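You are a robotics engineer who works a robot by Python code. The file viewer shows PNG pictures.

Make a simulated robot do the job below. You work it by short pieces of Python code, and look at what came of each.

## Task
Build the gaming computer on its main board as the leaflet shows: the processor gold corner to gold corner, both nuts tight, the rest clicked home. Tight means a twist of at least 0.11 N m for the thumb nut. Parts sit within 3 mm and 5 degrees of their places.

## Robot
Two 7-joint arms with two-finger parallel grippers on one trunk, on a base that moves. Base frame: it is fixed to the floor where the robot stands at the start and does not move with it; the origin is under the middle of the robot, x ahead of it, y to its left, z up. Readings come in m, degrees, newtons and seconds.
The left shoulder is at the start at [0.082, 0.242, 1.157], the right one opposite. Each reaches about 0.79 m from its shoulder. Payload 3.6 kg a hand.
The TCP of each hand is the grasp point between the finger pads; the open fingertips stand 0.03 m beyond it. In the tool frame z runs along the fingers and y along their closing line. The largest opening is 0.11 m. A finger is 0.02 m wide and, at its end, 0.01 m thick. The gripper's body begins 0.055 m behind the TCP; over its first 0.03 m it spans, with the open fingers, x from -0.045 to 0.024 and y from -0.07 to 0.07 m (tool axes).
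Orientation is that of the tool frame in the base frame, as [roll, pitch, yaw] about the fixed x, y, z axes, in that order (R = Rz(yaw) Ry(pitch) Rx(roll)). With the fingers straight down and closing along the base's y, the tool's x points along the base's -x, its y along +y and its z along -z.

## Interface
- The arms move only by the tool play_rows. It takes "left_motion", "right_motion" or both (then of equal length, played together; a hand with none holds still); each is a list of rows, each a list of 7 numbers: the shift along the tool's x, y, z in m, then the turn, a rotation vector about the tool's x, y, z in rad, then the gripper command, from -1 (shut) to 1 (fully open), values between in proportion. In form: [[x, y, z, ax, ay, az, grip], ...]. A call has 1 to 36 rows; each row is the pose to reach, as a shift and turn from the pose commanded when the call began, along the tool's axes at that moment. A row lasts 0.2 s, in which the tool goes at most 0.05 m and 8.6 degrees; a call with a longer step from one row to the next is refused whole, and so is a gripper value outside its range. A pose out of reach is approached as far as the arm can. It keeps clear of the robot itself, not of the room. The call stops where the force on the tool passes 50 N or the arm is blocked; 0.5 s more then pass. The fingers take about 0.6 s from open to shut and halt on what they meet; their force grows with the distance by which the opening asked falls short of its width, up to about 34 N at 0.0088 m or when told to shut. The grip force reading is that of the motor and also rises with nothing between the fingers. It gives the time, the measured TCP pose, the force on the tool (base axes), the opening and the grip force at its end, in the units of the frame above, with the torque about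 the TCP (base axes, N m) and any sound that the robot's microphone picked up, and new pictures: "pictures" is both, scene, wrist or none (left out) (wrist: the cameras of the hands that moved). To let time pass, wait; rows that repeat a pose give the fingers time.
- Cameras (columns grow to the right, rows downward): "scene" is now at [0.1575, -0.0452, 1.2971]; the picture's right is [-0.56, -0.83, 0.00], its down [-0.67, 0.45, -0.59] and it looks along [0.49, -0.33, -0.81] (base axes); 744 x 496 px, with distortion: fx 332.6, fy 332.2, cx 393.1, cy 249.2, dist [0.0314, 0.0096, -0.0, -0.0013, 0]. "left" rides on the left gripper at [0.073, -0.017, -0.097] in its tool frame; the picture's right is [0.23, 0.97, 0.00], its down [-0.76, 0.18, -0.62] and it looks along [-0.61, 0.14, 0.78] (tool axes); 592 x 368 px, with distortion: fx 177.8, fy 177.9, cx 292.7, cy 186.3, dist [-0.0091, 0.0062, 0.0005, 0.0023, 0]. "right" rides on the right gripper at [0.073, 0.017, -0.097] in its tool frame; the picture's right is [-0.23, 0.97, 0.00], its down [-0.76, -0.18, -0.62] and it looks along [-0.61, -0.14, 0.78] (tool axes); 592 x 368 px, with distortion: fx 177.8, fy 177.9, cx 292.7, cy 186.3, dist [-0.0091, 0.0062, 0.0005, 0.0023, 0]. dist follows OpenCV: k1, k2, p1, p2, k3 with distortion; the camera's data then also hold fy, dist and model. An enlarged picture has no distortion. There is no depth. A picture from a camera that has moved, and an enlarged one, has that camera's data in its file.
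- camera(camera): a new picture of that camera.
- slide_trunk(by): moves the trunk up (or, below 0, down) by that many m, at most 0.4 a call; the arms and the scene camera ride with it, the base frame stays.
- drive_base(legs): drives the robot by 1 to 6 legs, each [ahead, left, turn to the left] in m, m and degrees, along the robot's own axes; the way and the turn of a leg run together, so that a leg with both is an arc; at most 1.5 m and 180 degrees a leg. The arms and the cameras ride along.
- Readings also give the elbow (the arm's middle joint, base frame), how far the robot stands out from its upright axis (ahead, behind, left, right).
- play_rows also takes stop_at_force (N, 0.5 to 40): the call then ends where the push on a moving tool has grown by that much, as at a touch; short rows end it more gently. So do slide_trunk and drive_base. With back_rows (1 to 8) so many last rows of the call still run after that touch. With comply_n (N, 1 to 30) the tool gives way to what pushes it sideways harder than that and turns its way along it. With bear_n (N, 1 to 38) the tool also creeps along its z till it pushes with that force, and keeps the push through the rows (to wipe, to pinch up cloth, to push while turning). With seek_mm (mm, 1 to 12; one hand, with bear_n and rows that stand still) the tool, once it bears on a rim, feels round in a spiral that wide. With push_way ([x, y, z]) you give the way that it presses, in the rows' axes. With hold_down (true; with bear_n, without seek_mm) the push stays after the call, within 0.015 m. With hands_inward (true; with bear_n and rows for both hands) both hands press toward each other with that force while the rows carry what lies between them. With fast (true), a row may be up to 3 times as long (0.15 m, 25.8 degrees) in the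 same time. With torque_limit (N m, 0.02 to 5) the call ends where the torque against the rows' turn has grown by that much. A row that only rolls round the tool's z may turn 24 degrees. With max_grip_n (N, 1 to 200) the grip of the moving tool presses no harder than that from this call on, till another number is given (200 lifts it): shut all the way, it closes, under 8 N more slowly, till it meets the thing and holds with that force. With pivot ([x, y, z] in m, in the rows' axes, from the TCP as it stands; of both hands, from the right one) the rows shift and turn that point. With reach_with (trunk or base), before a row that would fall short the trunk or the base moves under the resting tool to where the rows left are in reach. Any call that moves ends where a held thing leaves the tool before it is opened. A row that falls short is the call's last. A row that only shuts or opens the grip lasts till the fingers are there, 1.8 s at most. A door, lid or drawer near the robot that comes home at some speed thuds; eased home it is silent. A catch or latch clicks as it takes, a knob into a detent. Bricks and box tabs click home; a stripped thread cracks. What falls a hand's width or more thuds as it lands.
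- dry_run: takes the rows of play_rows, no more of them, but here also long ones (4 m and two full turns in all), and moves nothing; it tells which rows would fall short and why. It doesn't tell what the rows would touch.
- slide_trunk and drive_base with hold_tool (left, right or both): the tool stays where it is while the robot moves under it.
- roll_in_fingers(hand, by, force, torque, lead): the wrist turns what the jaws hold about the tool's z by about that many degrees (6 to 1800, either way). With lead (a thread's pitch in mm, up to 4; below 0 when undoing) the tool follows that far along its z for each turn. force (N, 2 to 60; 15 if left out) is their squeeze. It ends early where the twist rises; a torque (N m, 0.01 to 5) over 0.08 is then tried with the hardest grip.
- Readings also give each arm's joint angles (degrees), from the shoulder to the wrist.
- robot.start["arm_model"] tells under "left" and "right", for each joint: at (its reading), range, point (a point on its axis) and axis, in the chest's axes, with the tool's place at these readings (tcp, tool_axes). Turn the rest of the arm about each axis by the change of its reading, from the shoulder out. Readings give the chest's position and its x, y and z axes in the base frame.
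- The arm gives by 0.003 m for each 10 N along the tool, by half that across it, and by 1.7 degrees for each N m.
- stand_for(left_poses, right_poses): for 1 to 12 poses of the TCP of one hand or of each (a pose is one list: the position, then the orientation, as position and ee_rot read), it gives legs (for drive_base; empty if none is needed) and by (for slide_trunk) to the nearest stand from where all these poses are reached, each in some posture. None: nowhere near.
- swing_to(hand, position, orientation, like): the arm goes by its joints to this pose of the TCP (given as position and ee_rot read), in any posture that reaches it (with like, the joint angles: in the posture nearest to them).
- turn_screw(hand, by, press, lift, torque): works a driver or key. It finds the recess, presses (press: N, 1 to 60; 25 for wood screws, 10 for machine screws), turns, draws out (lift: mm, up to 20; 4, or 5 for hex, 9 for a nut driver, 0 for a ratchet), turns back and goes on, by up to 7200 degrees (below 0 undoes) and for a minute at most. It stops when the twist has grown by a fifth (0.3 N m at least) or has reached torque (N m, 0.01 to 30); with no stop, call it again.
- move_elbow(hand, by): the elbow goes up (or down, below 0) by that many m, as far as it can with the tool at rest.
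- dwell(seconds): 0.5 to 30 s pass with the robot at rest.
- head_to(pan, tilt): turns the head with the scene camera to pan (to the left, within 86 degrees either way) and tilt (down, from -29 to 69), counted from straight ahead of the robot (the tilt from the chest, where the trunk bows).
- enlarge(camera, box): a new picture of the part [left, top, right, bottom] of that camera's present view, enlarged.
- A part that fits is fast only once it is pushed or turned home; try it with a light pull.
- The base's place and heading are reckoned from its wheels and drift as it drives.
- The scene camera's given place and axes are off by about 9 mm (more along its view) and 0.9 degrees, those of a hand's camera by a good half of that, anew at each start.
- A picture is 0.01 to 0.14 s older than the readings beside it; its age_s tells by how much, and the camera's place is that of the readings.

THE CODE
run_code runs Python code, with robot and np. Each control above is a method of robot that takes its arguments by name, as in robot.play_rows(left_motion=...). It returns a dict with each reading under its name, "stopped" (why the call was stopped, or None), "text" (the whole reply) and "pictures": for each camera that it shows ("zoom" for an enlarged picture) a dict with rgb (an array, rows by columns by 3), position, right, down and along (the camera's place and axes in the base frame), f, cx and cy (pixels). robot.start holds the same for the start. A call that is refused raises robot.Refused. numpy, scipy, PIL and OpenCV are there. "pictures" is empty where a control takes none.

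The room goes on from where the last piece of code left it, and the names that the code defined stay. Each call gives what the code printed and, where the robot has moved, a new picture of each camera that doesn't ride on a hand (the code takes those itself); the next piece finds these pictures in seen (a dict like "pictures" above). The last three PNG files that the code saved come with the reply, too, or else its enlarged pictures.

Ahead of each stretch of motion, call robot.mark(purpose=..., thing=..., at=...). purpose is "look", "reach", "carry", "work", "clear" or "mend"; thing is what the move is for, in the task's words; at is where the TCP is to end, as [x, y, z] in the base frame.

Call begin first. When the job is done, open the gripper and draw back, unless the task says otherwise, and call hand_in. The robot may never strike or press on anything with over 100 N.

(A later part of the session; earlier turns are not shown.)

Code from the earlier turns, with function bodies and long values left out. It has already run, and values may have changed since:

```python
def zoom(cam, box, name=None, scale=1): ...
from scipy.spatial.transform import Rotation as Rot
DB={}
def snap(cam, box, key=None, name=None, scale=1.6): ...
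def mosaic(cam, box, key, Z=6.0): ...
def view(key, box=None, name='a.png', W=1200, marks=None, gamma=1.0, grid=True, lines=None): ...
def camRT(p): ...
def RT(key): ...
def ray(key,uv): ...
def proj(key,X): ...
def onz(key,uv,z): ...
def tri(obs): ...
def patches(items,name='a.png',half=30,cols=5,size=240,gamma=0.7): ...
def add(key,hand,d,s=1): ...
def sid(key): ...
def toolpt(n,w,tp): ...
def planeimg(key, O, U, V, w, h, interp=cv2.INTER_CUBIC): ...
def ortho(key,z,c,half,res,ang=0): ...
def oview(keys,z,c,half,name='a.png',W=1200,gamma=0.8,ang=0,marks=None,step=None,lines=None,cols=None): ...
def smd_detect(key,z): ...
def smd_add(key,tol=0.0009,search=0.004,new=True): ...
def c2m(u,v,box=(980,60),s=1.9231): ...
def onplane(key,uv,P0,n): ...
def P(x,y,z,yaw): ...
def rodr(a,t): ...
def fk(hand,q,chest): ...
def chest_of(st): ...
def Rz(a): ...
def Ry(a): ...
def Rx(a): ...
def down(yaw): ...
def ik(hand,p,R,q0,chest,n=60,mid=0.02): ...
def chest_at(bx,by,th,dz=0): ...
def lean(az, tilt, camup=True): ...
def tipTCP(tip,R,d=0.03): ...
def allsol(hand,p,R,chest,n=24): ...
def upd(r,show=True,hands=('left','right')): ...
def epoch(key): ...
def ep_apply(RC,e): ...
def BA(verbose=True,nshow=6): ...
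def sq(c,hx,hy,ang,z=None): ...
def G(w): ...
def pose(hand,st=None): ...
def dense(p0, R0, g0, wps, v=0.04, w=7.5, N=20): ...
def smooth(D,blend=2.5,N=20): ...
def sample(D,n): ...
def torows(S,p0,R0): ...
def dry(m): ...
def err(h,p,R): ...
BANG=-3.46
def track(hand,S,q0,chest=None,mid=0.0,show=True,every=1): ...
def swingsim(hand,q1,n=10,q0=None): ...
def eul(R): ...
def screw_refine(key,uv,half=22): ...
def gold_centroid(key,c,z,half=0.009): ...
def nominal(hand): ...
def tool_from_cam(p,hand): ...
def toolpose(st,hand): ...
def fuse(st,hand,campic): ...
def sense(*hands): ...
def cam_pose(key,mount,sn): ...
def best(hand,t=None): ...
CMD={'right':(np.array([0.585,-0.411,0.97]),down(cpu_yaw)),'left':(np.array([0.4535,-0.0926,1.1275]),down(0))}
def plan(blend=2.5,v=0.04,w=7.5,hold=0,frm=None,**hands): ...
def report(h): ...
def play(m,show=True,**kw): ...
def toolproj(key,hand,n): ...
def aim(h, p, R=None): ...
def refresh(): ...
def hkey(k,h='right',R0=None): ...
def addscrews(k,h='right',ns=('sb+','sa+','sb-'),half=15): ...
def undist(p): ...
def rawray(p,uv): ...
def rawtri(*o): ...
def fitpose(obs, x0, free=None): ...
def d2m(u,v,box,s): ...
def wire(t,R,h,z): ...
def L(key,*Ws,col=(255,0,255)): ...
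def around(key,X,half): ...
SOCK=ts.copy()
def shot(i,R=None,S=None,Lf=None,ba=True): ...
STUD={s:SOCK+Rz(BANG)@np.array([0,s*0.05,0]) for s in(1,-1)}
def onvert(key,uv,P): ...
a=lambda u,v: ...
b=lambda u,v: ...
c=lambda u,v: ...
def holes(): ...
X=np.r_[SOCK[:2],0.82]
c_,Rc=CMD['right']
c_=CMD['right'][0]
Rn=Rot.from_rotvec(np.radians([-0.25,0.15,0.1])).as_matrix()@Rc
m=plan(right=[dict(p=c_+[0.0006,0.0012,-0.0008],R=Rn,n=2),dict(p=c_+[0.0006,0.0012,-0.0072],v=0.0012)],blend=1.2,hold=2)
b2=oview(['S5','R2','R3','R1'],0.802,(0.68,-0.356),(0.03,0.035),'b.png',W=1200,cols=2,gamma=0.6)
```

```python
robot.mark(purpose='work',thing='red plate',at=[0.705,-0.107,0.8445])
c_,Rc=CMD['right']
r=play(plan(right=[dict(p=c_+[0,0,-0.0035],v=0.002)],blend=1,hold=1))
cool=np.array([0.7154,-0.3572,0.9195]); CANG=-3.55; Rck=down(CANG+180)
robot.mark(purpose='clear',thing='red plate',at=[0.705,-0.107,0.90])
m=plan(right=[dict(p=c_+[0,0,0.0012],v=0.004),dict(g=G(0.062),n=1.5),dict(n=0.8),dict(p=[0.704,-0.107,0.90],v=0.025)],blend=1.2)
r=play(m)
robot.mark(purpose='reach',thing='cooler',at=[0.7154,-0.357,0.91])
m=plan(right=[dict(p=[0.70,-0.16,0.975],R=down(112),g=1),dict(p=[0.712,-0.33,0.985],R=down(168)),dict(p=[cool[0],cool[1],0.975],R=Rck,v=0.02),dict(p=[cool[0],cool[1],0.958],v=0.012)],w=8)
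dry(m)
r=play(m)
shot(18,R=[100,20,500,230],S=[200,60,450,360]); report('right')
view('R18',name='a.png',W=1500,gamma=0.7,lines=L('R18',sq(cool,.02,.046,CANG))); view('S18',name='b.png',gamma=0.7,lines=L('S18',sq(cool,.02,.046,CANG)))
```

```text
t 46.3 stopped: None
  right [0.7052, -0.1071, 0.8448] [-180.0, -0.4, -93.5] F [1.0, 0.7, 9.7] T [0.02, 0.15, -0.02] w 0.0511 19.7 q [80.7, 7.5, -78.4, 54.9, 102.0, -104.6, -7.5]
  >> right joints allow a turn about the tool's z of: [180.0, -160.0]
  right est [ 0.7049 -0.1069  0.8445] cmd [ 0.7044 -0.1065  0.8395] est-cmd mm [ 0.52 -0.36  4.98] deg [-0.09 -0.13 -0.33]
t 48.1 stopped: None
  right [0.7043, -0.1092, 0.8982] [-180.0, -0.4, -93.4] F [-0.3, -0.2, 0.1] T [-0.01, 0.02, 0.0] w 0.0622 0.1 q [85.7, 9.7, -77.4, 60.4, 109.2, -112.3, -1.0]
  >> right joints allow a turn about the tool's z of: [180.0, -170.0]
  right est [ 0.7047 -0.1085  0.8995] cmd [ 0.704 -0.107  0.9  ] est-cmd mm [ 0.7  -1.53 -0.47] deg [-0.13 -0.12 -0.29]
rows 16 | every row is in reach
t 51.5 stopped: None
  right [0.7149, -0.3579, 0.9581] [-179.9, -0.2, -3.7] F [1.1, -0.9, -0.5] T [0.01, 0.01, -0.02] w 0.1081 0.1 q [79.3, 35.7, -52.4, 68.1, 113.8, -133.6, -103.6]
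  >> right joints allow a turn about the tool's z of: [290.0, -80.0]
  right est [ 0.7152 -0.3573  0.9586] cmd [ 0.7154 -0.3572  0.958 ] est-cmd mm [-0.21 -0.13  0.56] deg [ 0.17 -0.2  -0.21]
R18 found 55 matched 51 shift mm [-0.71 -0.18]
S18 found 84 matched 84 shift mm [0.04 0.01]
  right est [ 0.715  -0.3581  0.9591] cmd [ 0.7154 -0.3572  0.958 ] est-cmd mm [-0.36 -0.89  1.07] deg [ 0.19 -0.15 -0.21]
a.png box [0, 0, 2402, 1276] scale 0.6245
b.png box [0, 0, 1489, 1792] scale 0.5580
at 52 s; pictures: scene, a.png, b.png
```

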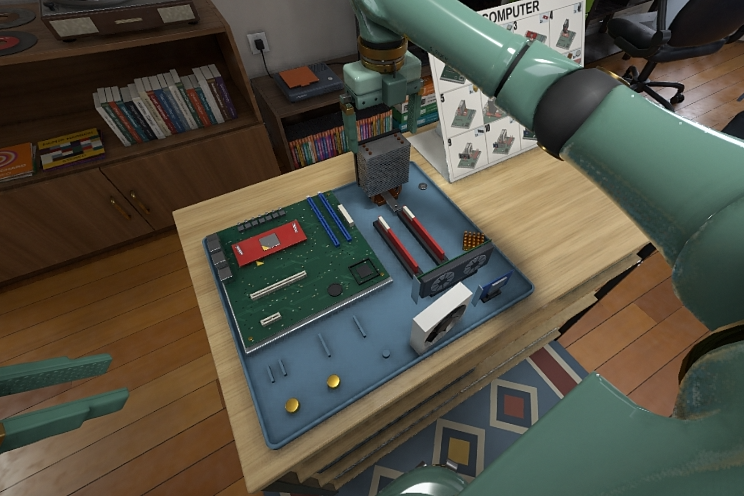

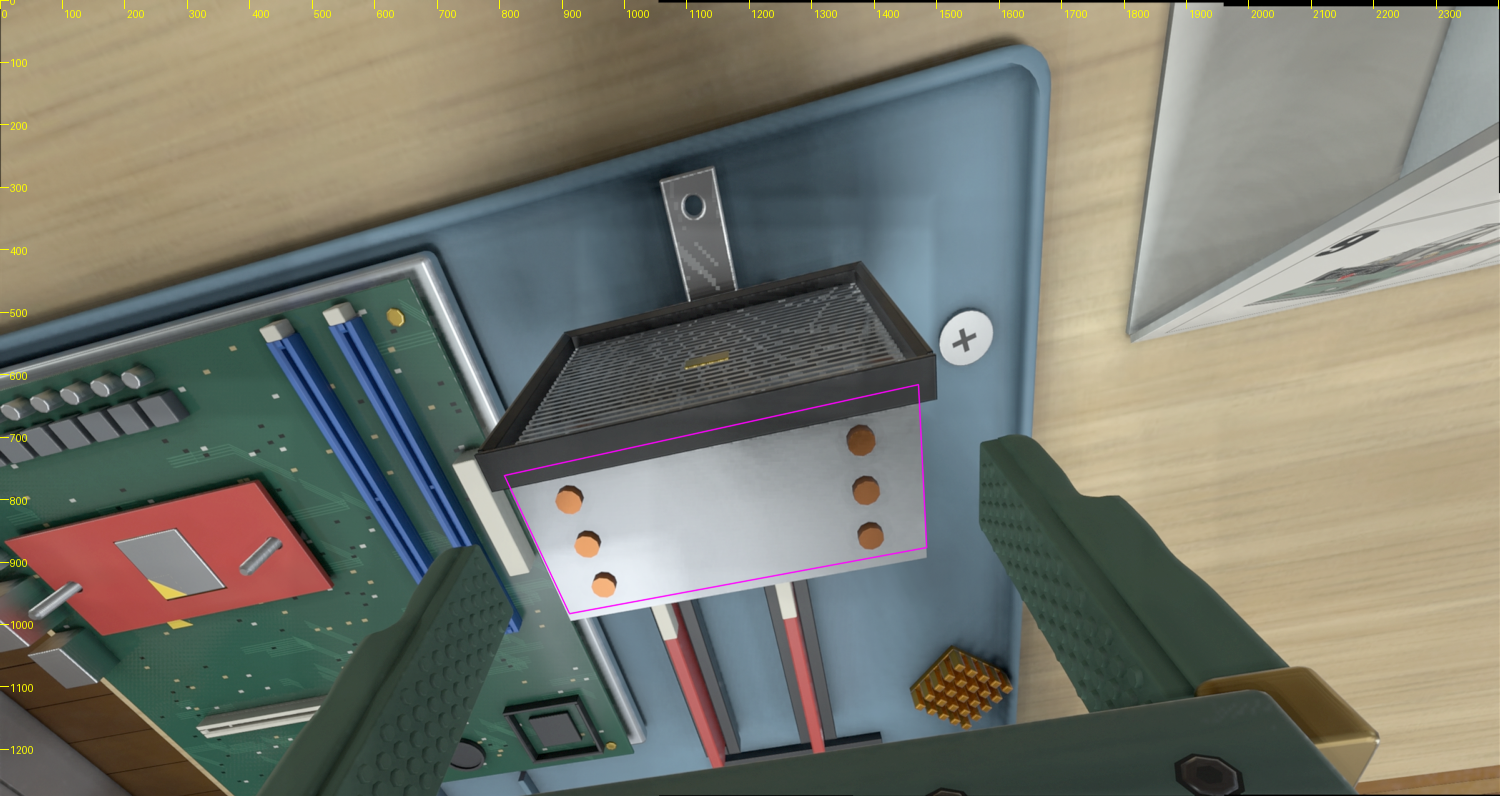

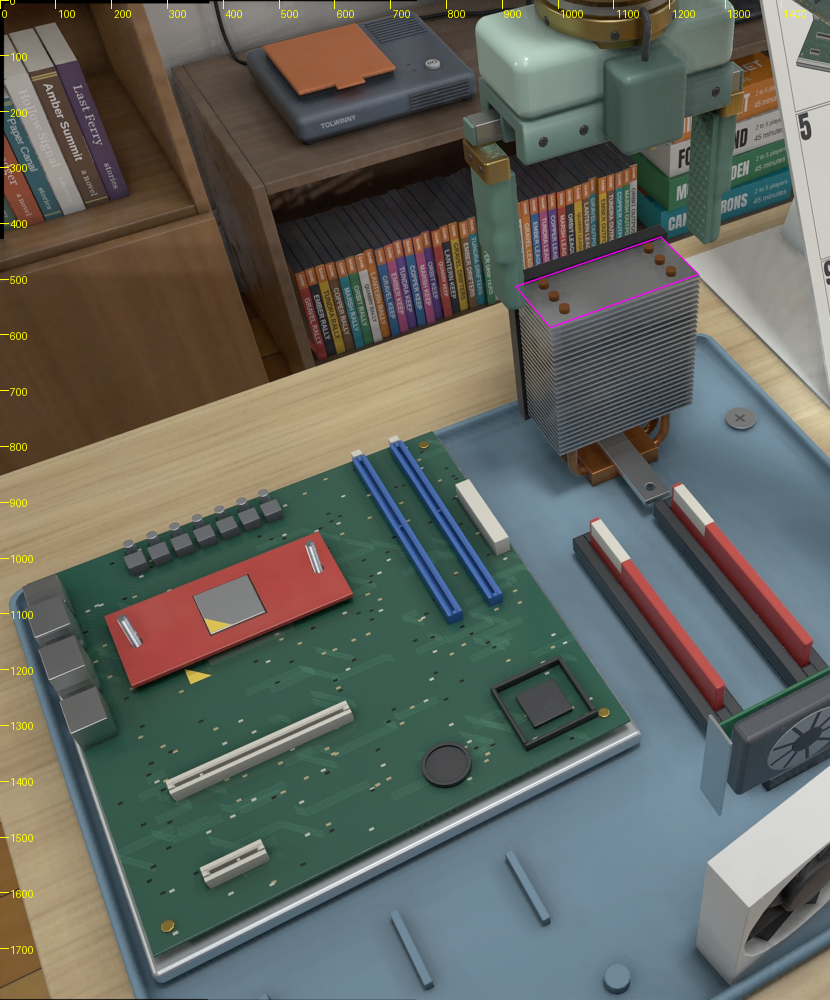

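```python
a=lambda u,v:d2m(u,v,(0,0),.6245); b=lambda u,v:d2m(u,v,(880,380),1.8182)
pp=[tri({'R18':a(*p),'S5':b(*q)}) for p,q in zip([(569,500),(588,545),(604,585),(861,441),(866,491),(871,536)],[(175,222),(208,262),(243,302),(518,106),(554,143),(591,181)])]
for X,e in pp: print(X,np.round(e,2))
P6=np.array([X for X,e in pp]); ctop=P6.mean(0); dv=P6[:3].mean(0)-P6[3:].mean(0); print(ctop,np.degrees(np.arctan2(-dv[0],dv[1])),np.linalg.norm(dv))
k,X=b2(856,363); k2,X2=b2(283,356)
hn,e=tri({k:proj(k,X),k2:proj(k2,X2),'R1':proj('R1',b2(855,857)[1])}); print('near hole',hn,e)
hf=onz('R18',a(693,206),hn[2]); print('far hole',hf,(hn+hf)/2,np.linalg.norm(hn-hf),np.degrees(np.arctan2(*(hf-hn)[[1,0]])))
view('R18',[740,380,1540,1020],name='a.png',W=1500,gamma=0.6)
```

```text
[ 0.7296 -0.3252  0.9223] [0.04 0.04]
[ 0.7175 -0.3244  0.9223] [0.09 0.09]
[ 0.7057 -0.3236  0.9222] [0.06 0.06]
[ 0.725  -0.3909  0.9224] [0.04 0.04]
[ 0.713  -0.3901  0.9224] [0.06 0.06]
[ 0.7011 -0.3894  0.9223] [0.06 0.06]
[ 0.7153 -0.3573  0.9223] -3.943558887837467 0.06589839631273592
near hole [ 0.6655 -0.3538  0.804 ] [np.float64(0.1423466335398877), np.float64(0.13418506418311815), np.float64(0.0393288688720118)]
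far hole [ 0.7651 -0.3606  0.804 ] [ 0.7153 -0.3572  0.804 ] 0.09979250535656303 -3.880050245677573
a.png box [740, 380, 1540, 1020] scale 1.5625
at 52 s; pictures: a.png
```

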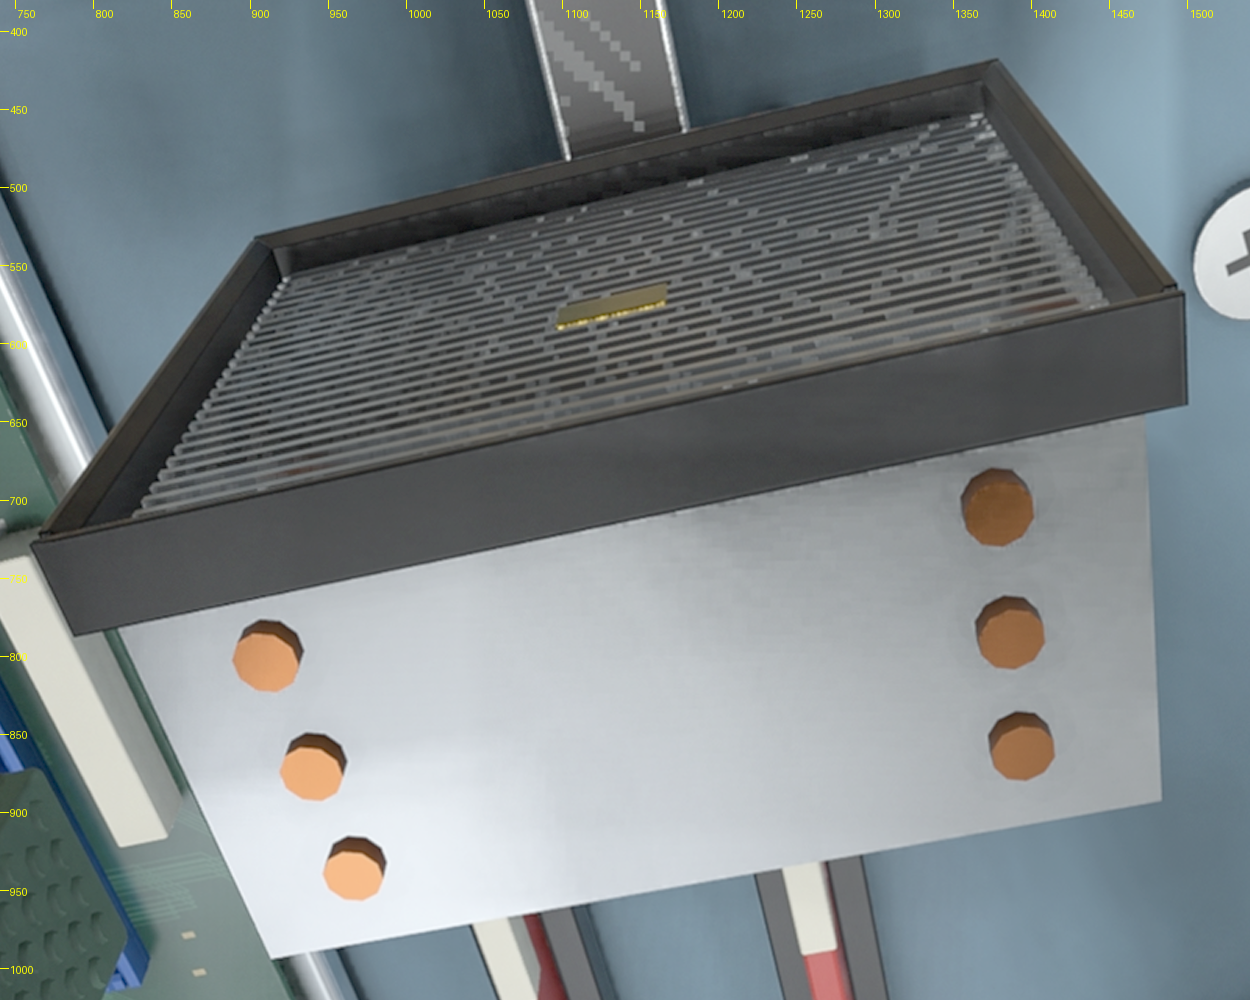

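```python
cool=np.array([0.7153,-0.3573,0.919]); CANG=-3.9; Rck=down(CANG+180+0.2)
m=plan(right=[dict(p=[cool[0],cool[1]+0.0005,0.909],R=Rck,v=0.015)],blend=2)
r=play(m)
if np.linalg.norm(r['right_contact_force'])<4:
    r=play(plan(right=[dict(g=-1,n=1)],blend=0.05,hold=2),max_grip_n=200)
shot(19,R=[100,0,500,230]); report('right')
view('R19',name='a.png',W=1500,gamma=0.7,lines=L('R19',sq(cool,.021,.046,CANG)),marks=[proj('R19',hf)])
```

```text
t 53.1 stopped: None
  right [0.7145, -0.3574, 0.9104] [-179.9, -0.1, -3.7] F [-0.3, 0.0, 1.0] T [0.02, 0.02, 0.0] w 0.1081 0.0 q [73.5, 34.5, -50.6, 66.7, 105.2, -126.2, -109.9]
  >> right joints allow a turn about the tool's z of: [290.0, -60.0]
  right est [ 0.7152 -0.3571  0.9104] cmd [ 0.7153 -0.3568  0.909 ] est-cmd mm [-0.07 -0.35  1.35] deg [ 0.2  -0.09 -0.09]
t 54.0 stopped: None
  right [0.7145, -0.3567, 0.9097] [180.0, -0.1, -3.7] F [-1.2, 0.3, 0.2] T [0.09, 0.07, 0.01] w 0.0918 33.7 q [73.5, 34.5, -50.8, 66.8, 105.3, -126.4, -109.7]
  >> right joints allow a turn about the tool's z of: [290.0, -60.0]
  right est [ 0.7143 -0.3567  0.9099] cmd [ 0.7153 -0.3568  0.909 ] est-cmd mm [-1.03  0.07  0.89] deg [ 0.07 -0.04 -0.05]
R19 found 39 matched 37 shift mm [ 0.58 -0.33]
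  right est [ 0.7147 -0.357   0.9099] cmd [ 0.7153 -0.3568  0.909 ] est-cmd mm [-0.65 -0.2   0.87] deg [ 0.08 -0.06 -0.06]
a.png box [0, 0, 2404, 1390] scale 0.6240
at 54 s; pictures: scene, a.png
```

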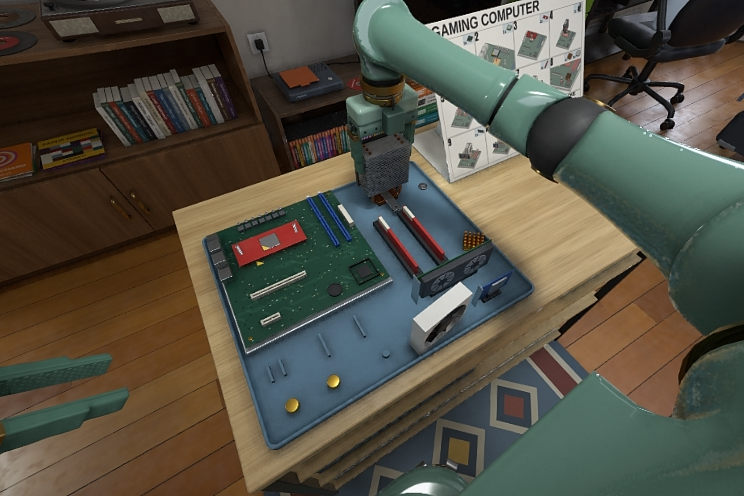

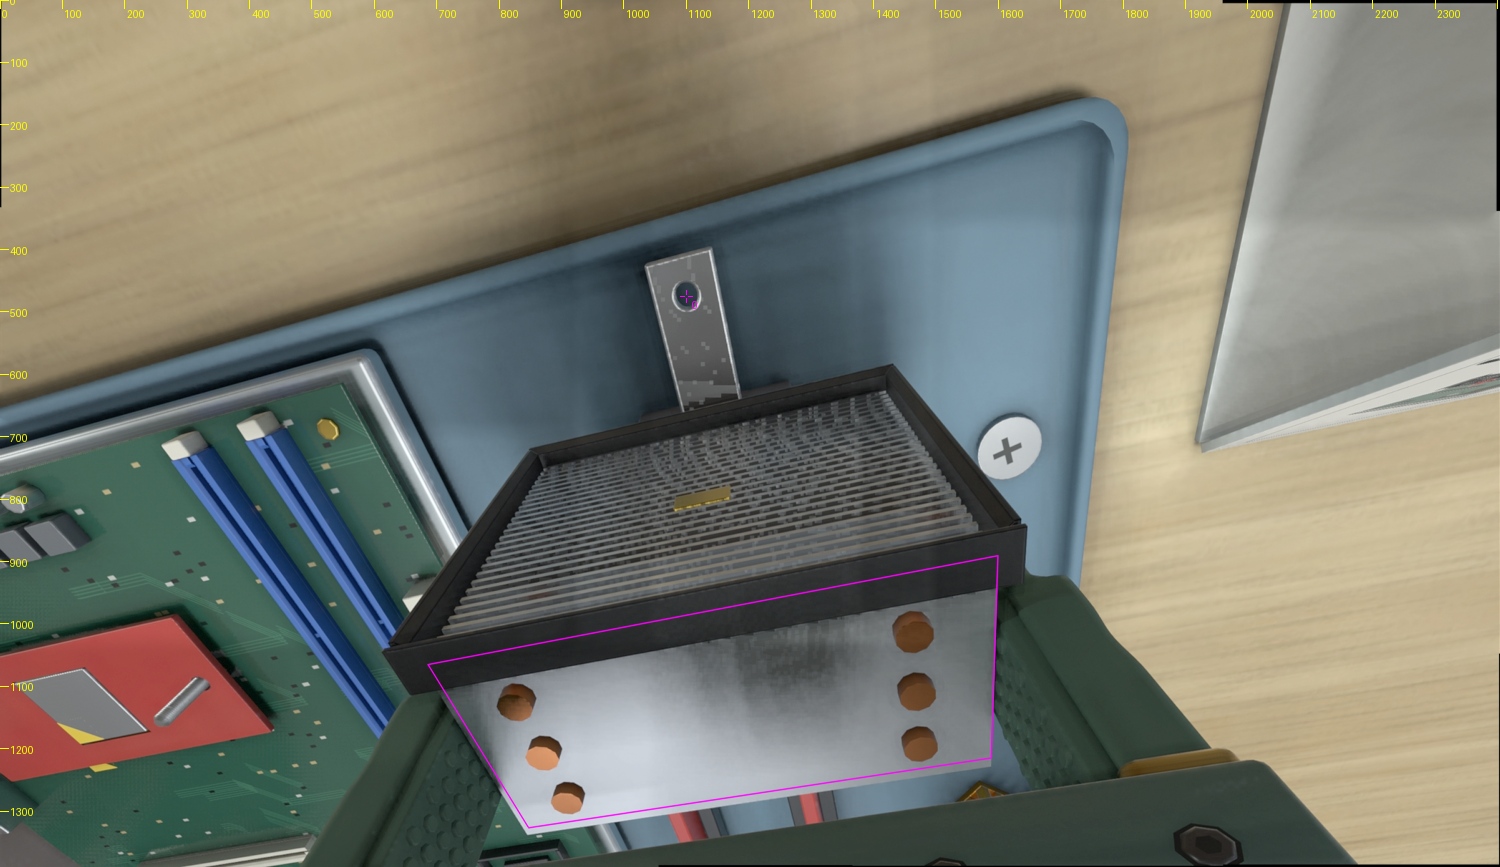

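```python
pe,Re=best('right'); HR=Re.T@(hf-pe); HL=Re.T@(hn-pe); print(HL,HR)
Rcp=down(BANG+90+0.3)
hov=SOCK-Rcp@((HL+HR)/2); hov[2]=0.958; hov[0]-=0.0007; hov[1]+=0.0003
robot.mark(purpose='carry',thing='cooler',at=[0.705,-0.107,0.942])
m=plan(right=[dict(p=[0.7165,-0.3568,0.935],v=0.012),dict(p=[0.716,-0.35,0.988],v=0.025),dict(p=[0.707,-0.15,0.992],R=down(100),v=0.03),dict(p=[hov[0],hov[1],0.984],R=Rcp,v=0.02),dict(p=hov,v=0.009)],w=7,hold=1)
dry(m)
r=play(m)
shot(20,R=[100,0,500,230],S=[200,110,400,360],Lf=[270,90,400,215]); report('right'); holes()
X=np.r_[SOCK[:2],0.845]
pe,Re=best('right'); mk=lambda k:[proj(k,pe+Re@HL),proj(k,pe+Re@HR)]
view('R20',around('R20',pe+Re@HR,130),name='a.png',W=800,gamma=0.7,marks=mk('R20')); view('S20',around('S20',X,260),'b.png',gamma=0.7,marks=mk('S20')); view('L20',around('L20',X,190),'c.png',gamma=0.7,marks=mk('L20'))
```

```text
[-0.0493  0.0002  0.1058] [0.0505 0.0004 0.1059]
rows 24 | every row is in reach
t 58.9 stopped: None
  right [0.7033, -0.1071, 0.9585] [-179.9, -0.1, -93.1] F [-0.1, 0.8, -3.8] T [0.04, 0.01, 0.01] w 0.0918 34.1 q [93.7, 11.0, -80.7, 62.9, 119.2, -115.8, 2.7]
  >> right joints allow a turn about the tool's z of: [200.0, -190.0]
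  right est [ 0.7037 -0.1078  0.9584] cmd [ 0.7051 -0.1065  0.958 ] est-cmd mm [-1.39 -1.38  0.38] deg [-0.02 -0.09  0.07]
R20 found 24 matched 24 shift mm [ 0.51 -0.22]
S20 found 82 matched 81 shift mm [0.08 0.01]
L20 found 39 matched 38 shift mm [-0.12  0.8 ]
  right est [ 0.7042 -0.108   0.9585] cmd [ 0.7051 -0.1065  0.958 ] est-cmd mm [-0.91 -1.59  0.48] deg [-0.01 -0.08  0.09]
holes-studs mm [-1.71 -1.4  35.93] [-1.21 -1.22 35.85] yaw err 0.28
a.png box [969, 344, 1229, 604] scale 3.0769
b.png box [126, 472, 646, 992] scale 1.9231
c.png box [292, 230, 672, 610] scale 2.6316
at 59 s; pictures: scene, a.png, b.png, c.png
```

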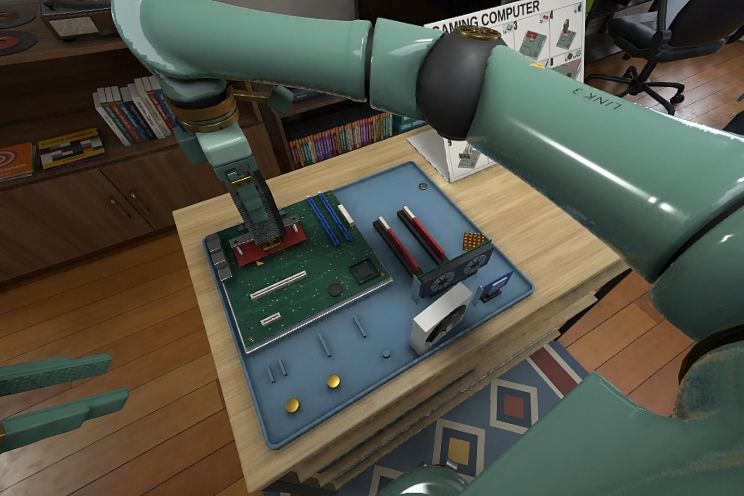

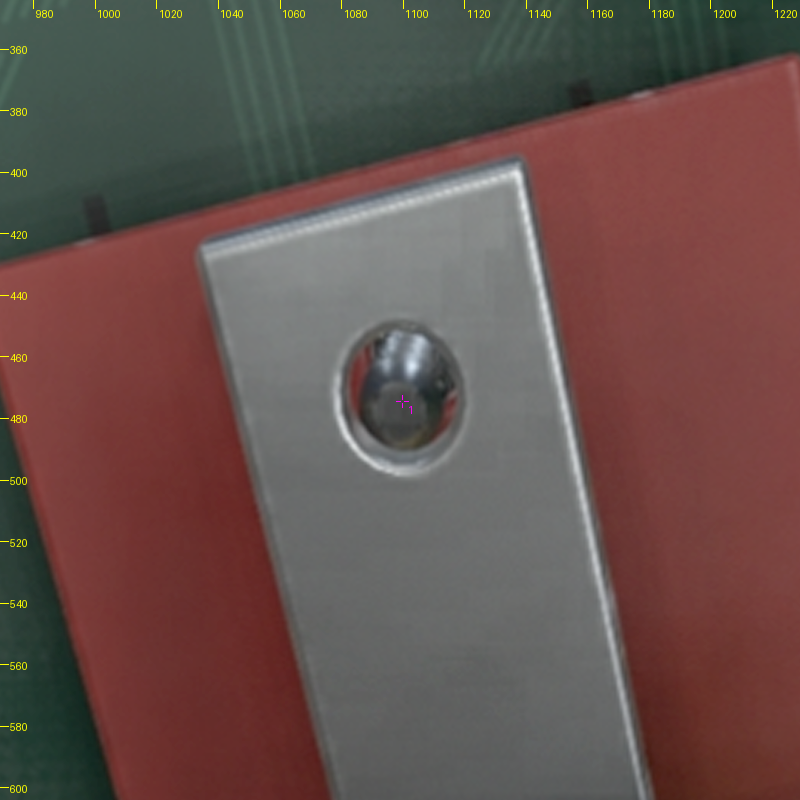

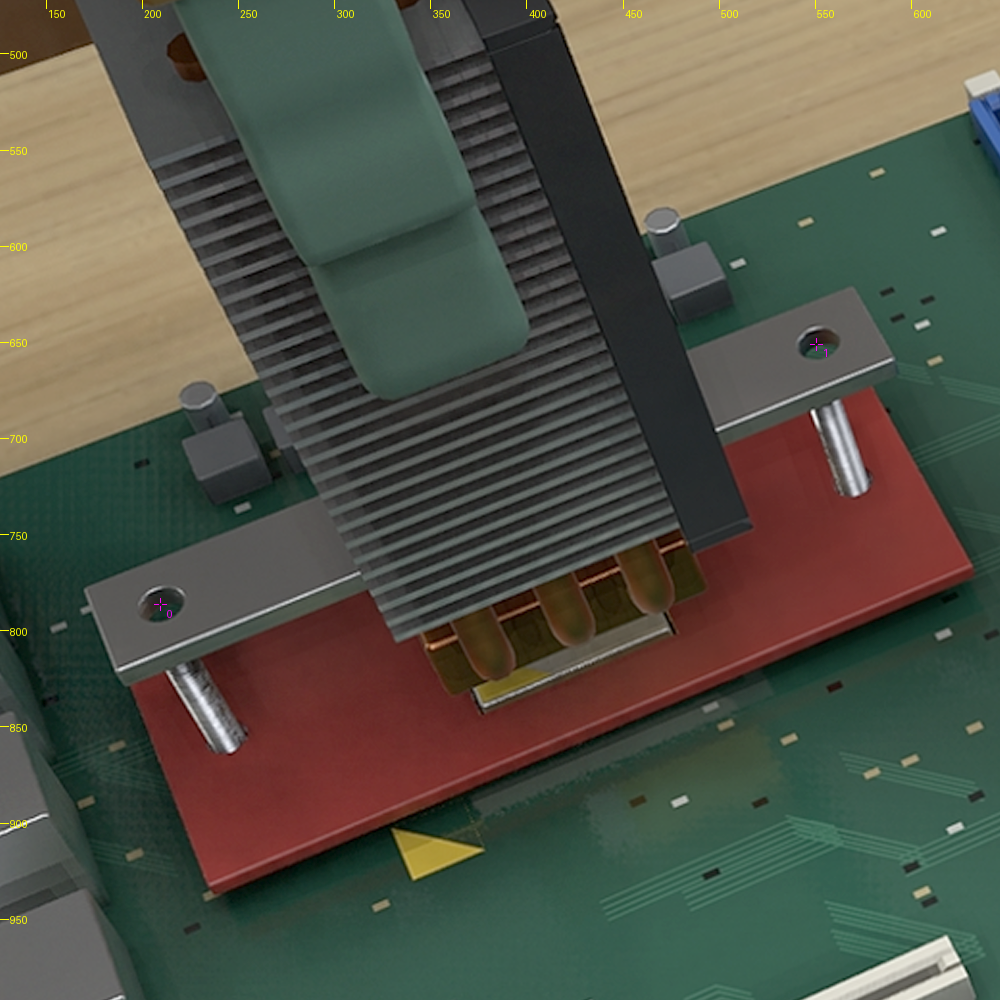

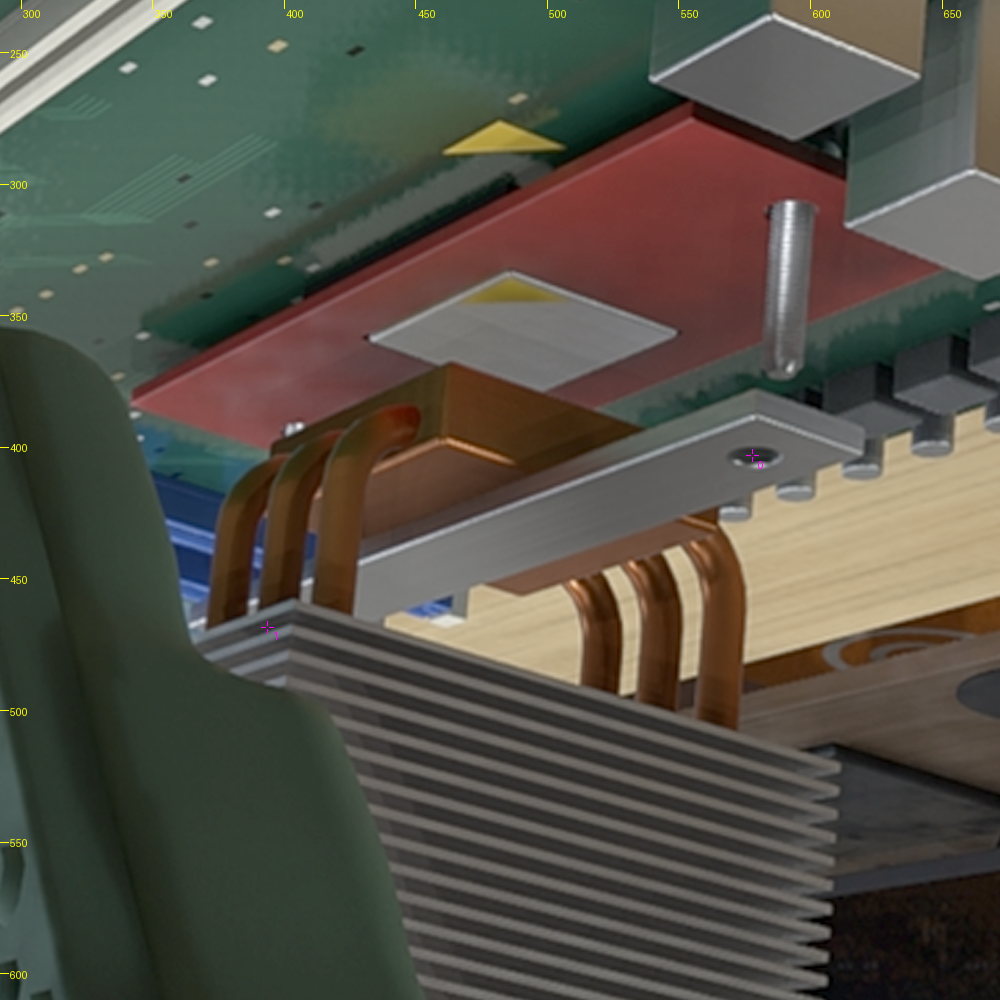

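```python
d,yw=holes(); c_,Rc=CMD['right']
m=plan(right=[dict(p=c_-np.r_[d[:2]*0.75,0.005],R=Rz(-yw*0.7)@Rc,v=0.002)],blend=1.5,hold=1)
r=play(m)
shot(21,R=[100,0,500,230]); report('right'); d,yw=holes()
view('R21',around('R21',pe+Re@HR,130),name='a.png',W=700,gamma=0.7,marks=[proj('R21',np.r_[STUD[-1][:2],0.8418])])
```

```text
holes-studs mm [-1.71 -1.4  35.93] [-1.21 -1.22 35.85] yaw err 0.28
t 60.4 stopped: None
  right [0.7078, -0.1054, 0.9528] [179.9, 0.0, -93.6] F [0.1, 0.3, -2.8] T [-0.02, 0.01, -0.04] w 0.0918 33.7 q [93.1, 10.1, -80.6, 61.2, 118.4, -115.2, 1.9]
  >> right joints allow a turn about the tool's z of: [200.0, -180.0]
  right est [ 0.7079 -0.1059  0.9529] cmd [ 0.7062 -0.1055  0.953 ] est-cmd mm [ 1.74 -0.44 -0.11] deg [-0.05  0.09 -0.21]
R21 found 24 matched 24 shift mm [-0.5  -0.41]
  right est [ 0.7074 -0.1062  0.9526] cmd [ 0.7062 -0.1055  0.953 ] est-cmd mm [ 1.27 -0.74 -0.43] deg [-0.05  0.1  -0.2 ]
holes-studs mm [ 1.66  0.33 29.98] [ 1.3   0.56 29.99] yaw err -0.21
a.png box [979, 332, 1239, 592] scale 2.6923
at 60 s; pictures: scene, a.png
```

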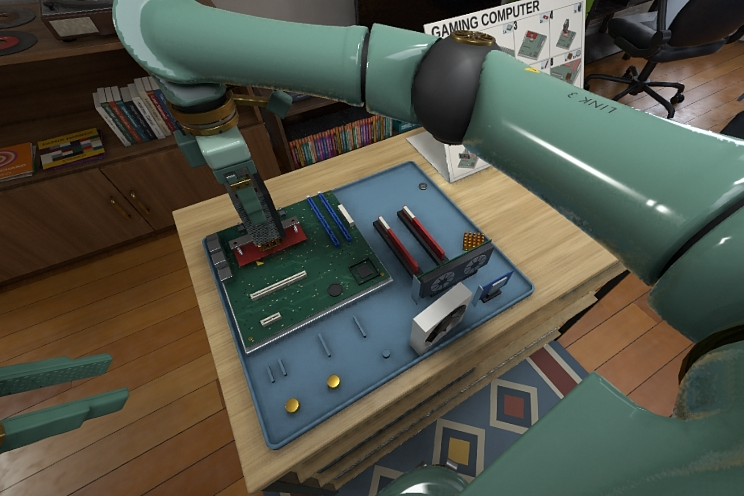

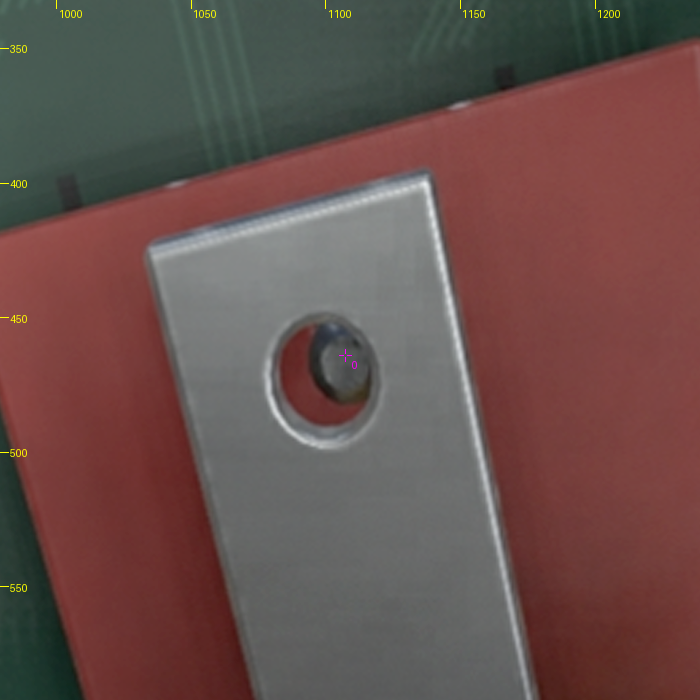

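```python
c_,Rc=CMD['right']
m=plan(right=[dict(p=c_+[-0.0011,-0.0003,-0.0012],n=2),dict(p=c_+[-0.0011,-0.0003,-0.006],v=0.0014),dict(p=c_+[-0.0011,-0.0003,-0.0135],v=0.002)],blend=1.2,hold=2)
r=play(m,stop_at_force=14)
shot(22,R=[100,0,500,230],S=[200,110,400,360],Lf=[270,90,400,215]); report('right'); holes()
X=np.r_[SOCK[:2],0.835]
pe,Re=best('right')
view('R22',around('R22',pe+Re@HR,130),name='a.png',W=800,gamma=0.7,marks=mk('R22')); view('S22',around('S22',X,260),'b.png',gamma=0.7,marks=mk('S22')); view('L22',around('L22',X,190),'c.png',gamma=0.7,marks=mk('L22'))
```

```text
t 63.2 stopped: None
  right [0.7058, -0.1055, 0.9427] [-179.8, -0.2, -93.6] F [-1.0, -1.9, 3.5] T [-0.05, -0.06, 0.0] w 0.0918 34.4 q [91.9, 10.3, -80.7, 61.7, 116.7, -114.0, 1.6]
  >> right joints allow a turn about the tool's z of: [200.0, -180.0]
  right est [ 0.7056 -0.1064  0.9425] cmd [ 0.7051 -0.1058  0.9395] est-cmd mm [ 0.55 -0.58  2.99] deg [-0.14 -0.15 -0.23]
R22 found 23 matched 23 shift mm [-0.2  -0.17]
S22 found 85 matched 84 shift mm [0.09 0.07]
L22 found 39 matched 38 shift mm [-0.09  0.73]
  right est [ 0.7055 -0.1065  0.9421] cmd [ 0.7051 -0.1058  0.9395] est-cmd mm [ 0.38 -0.68  2.61] deg [-0.14 -0.14 -0.23]
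holes-studs mm [ 0.14 -0.07 19.45] [-0.27  0.17 19.58] yaw err -0.24
a.png box [969, 344, 1229, 604] scale 3.0769
b.png box [136, 494, 656, 1014] scale 1.9231
c.png box [296, 204, 676, 584] scale 2.6316
at 63 s; pictures: scene, a.png, b.png, c.png
```

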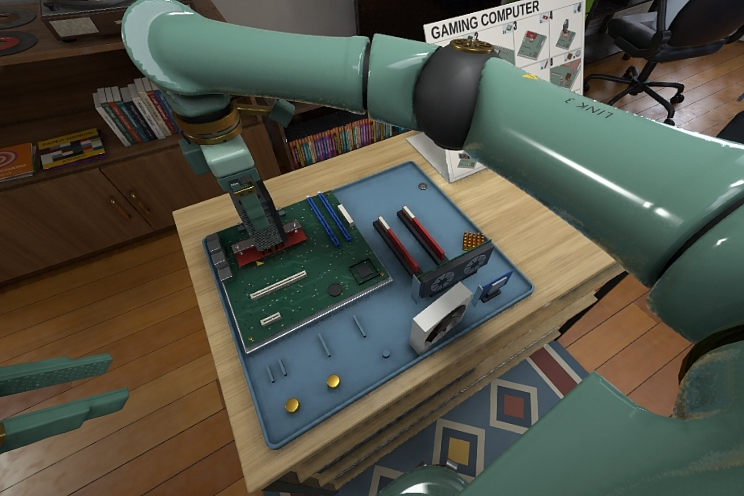

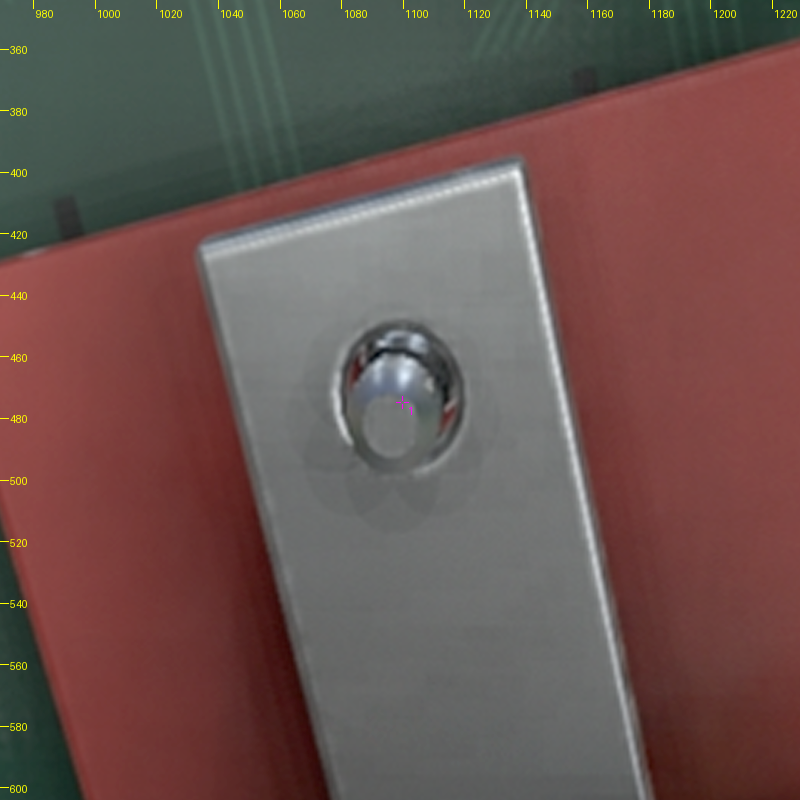

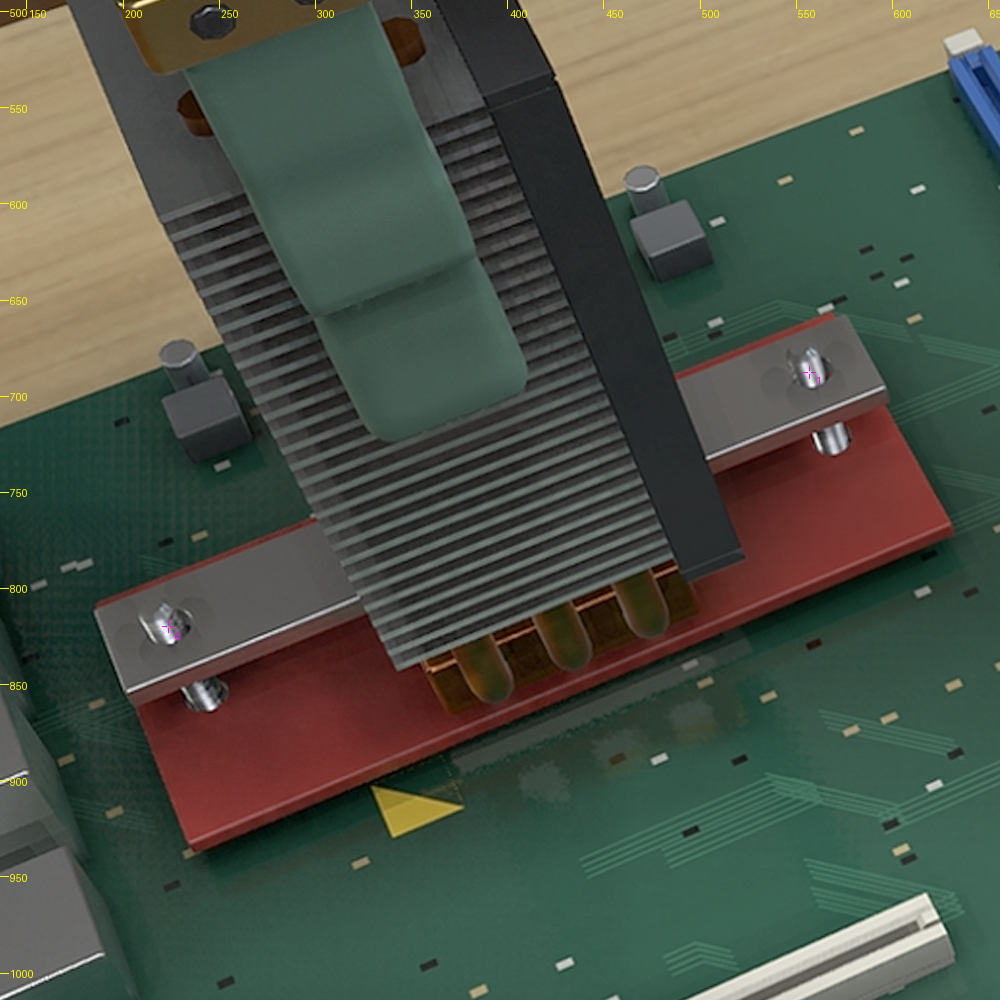

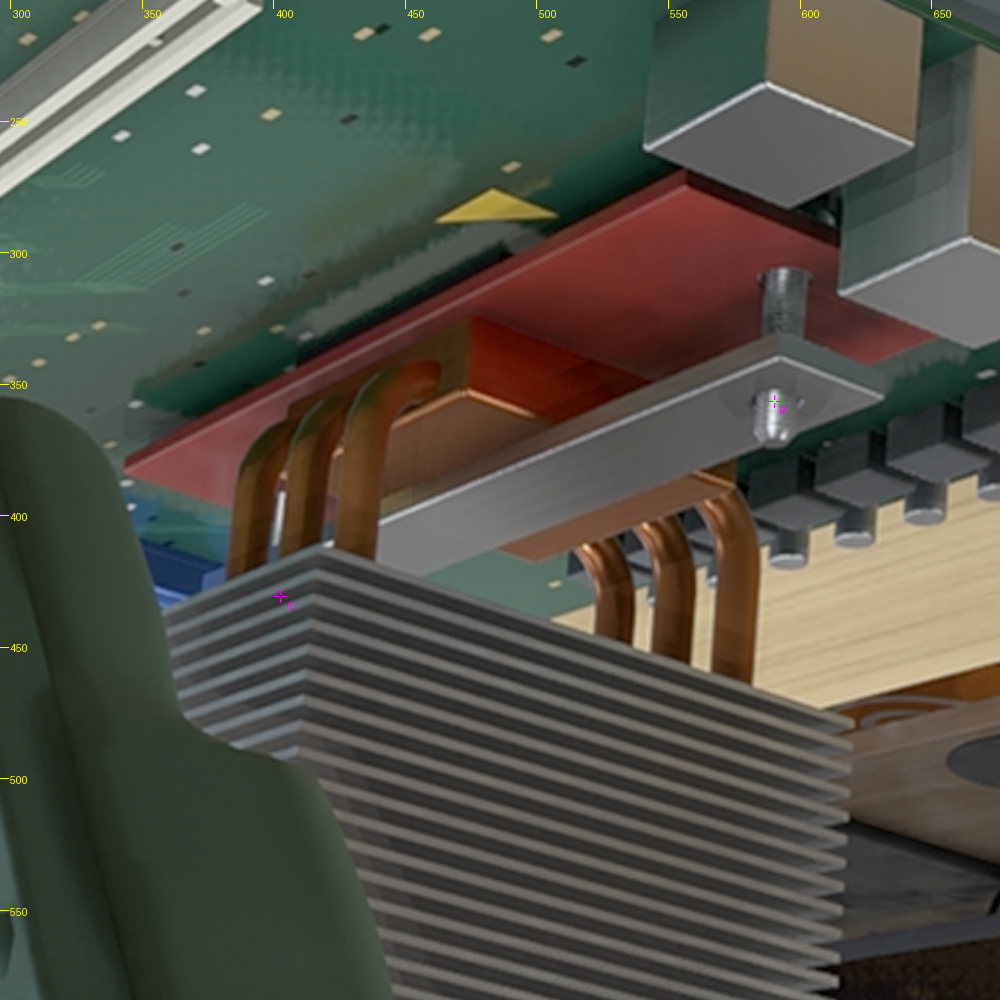

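```python
def hand_boxes(w,hand):
    s=1 if hand=='right' else -1
    B=[]
    for sg in(1,-1):
        y=lambda a,b:sorted((sg*(w/2+a),sg*(w/2+b)))
        B+=[('tip',[-.0105,.0105],y(0,.0105),[.011,.030]),('fin',[-.0105,.0105],y(0,.0165),[-.043,.011]),('sli',[-.0125,.0125],y(0,.0165),[-.056,-.043])]
    B+=[('body',[-.024,.024],[-.058,.058],[-.106,-.055]),('blk',[-.046,-.024],[-.017,.017],[-.100,-.055]),('cam',[.064,.100],sorted((s*.002,s*.038)),[-.125,-.083]),('arm',[.03,.08],sorted((s*.004,s*.026)),[-.135,-.105])]
    return B
def box_edges(b):
    _,X,Y,Z=b; c=lambda i,j,k:[X[i],Y[j],Z[k]]
    return [np.array([c(0,0,0),c(1,0,0),c(1,1,0),c(0,1,0),c(0,0,0),c(0,0,1),c(1,0,1),c(1,1,1),c(0,1,1),c(0,0,1)]),np.array([c(1,0,0),c(1,0,1)]),np.array([c(1,1,0),c(1,1,1)]),np.array([c(0,1,0),c(0,1,1)])]
def ring(r,z,n=24): t=np.linspace(0,2*np.pi,n+1); return np.stack([r*np.cos(t),r*np.sin(t),0*t+z],1)
def hand_lines(key,hand):
    p,R=best(hand,sid(key)); w=DB[key]['state'][hand+'_gripper_width']
    E=[e for b in hand_boxes(w,hand) for e in box_edges(b)]+[ring(.042,-.122),ring(.042,-.14),ring(.036,-.106)]
    return L(key,*[e@R.T+p for e in E])
mosaic('scene',[110,0,330,260],'S22h'); refresh()
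view('S22h',name='a.png',gamma=0.7,lines=hand_lines('S22h','right')); view('S5',[330,250,950,920],name='b.png',gamma=0.7,lines=hand_lines('S5','right')); view('S3',name='c.png',gamma=0.7,lines=hand_lines('S3','right'))
```

```text
a.png box [0, 0, 1294, 1530] scale 0.6536
b.png box [330, 250, 950, 920] scale 1.4925
c.png box [0, 0, 748, 839] scale 1.1919
at 63 s; pictures: a.png, b.png, c.png
```

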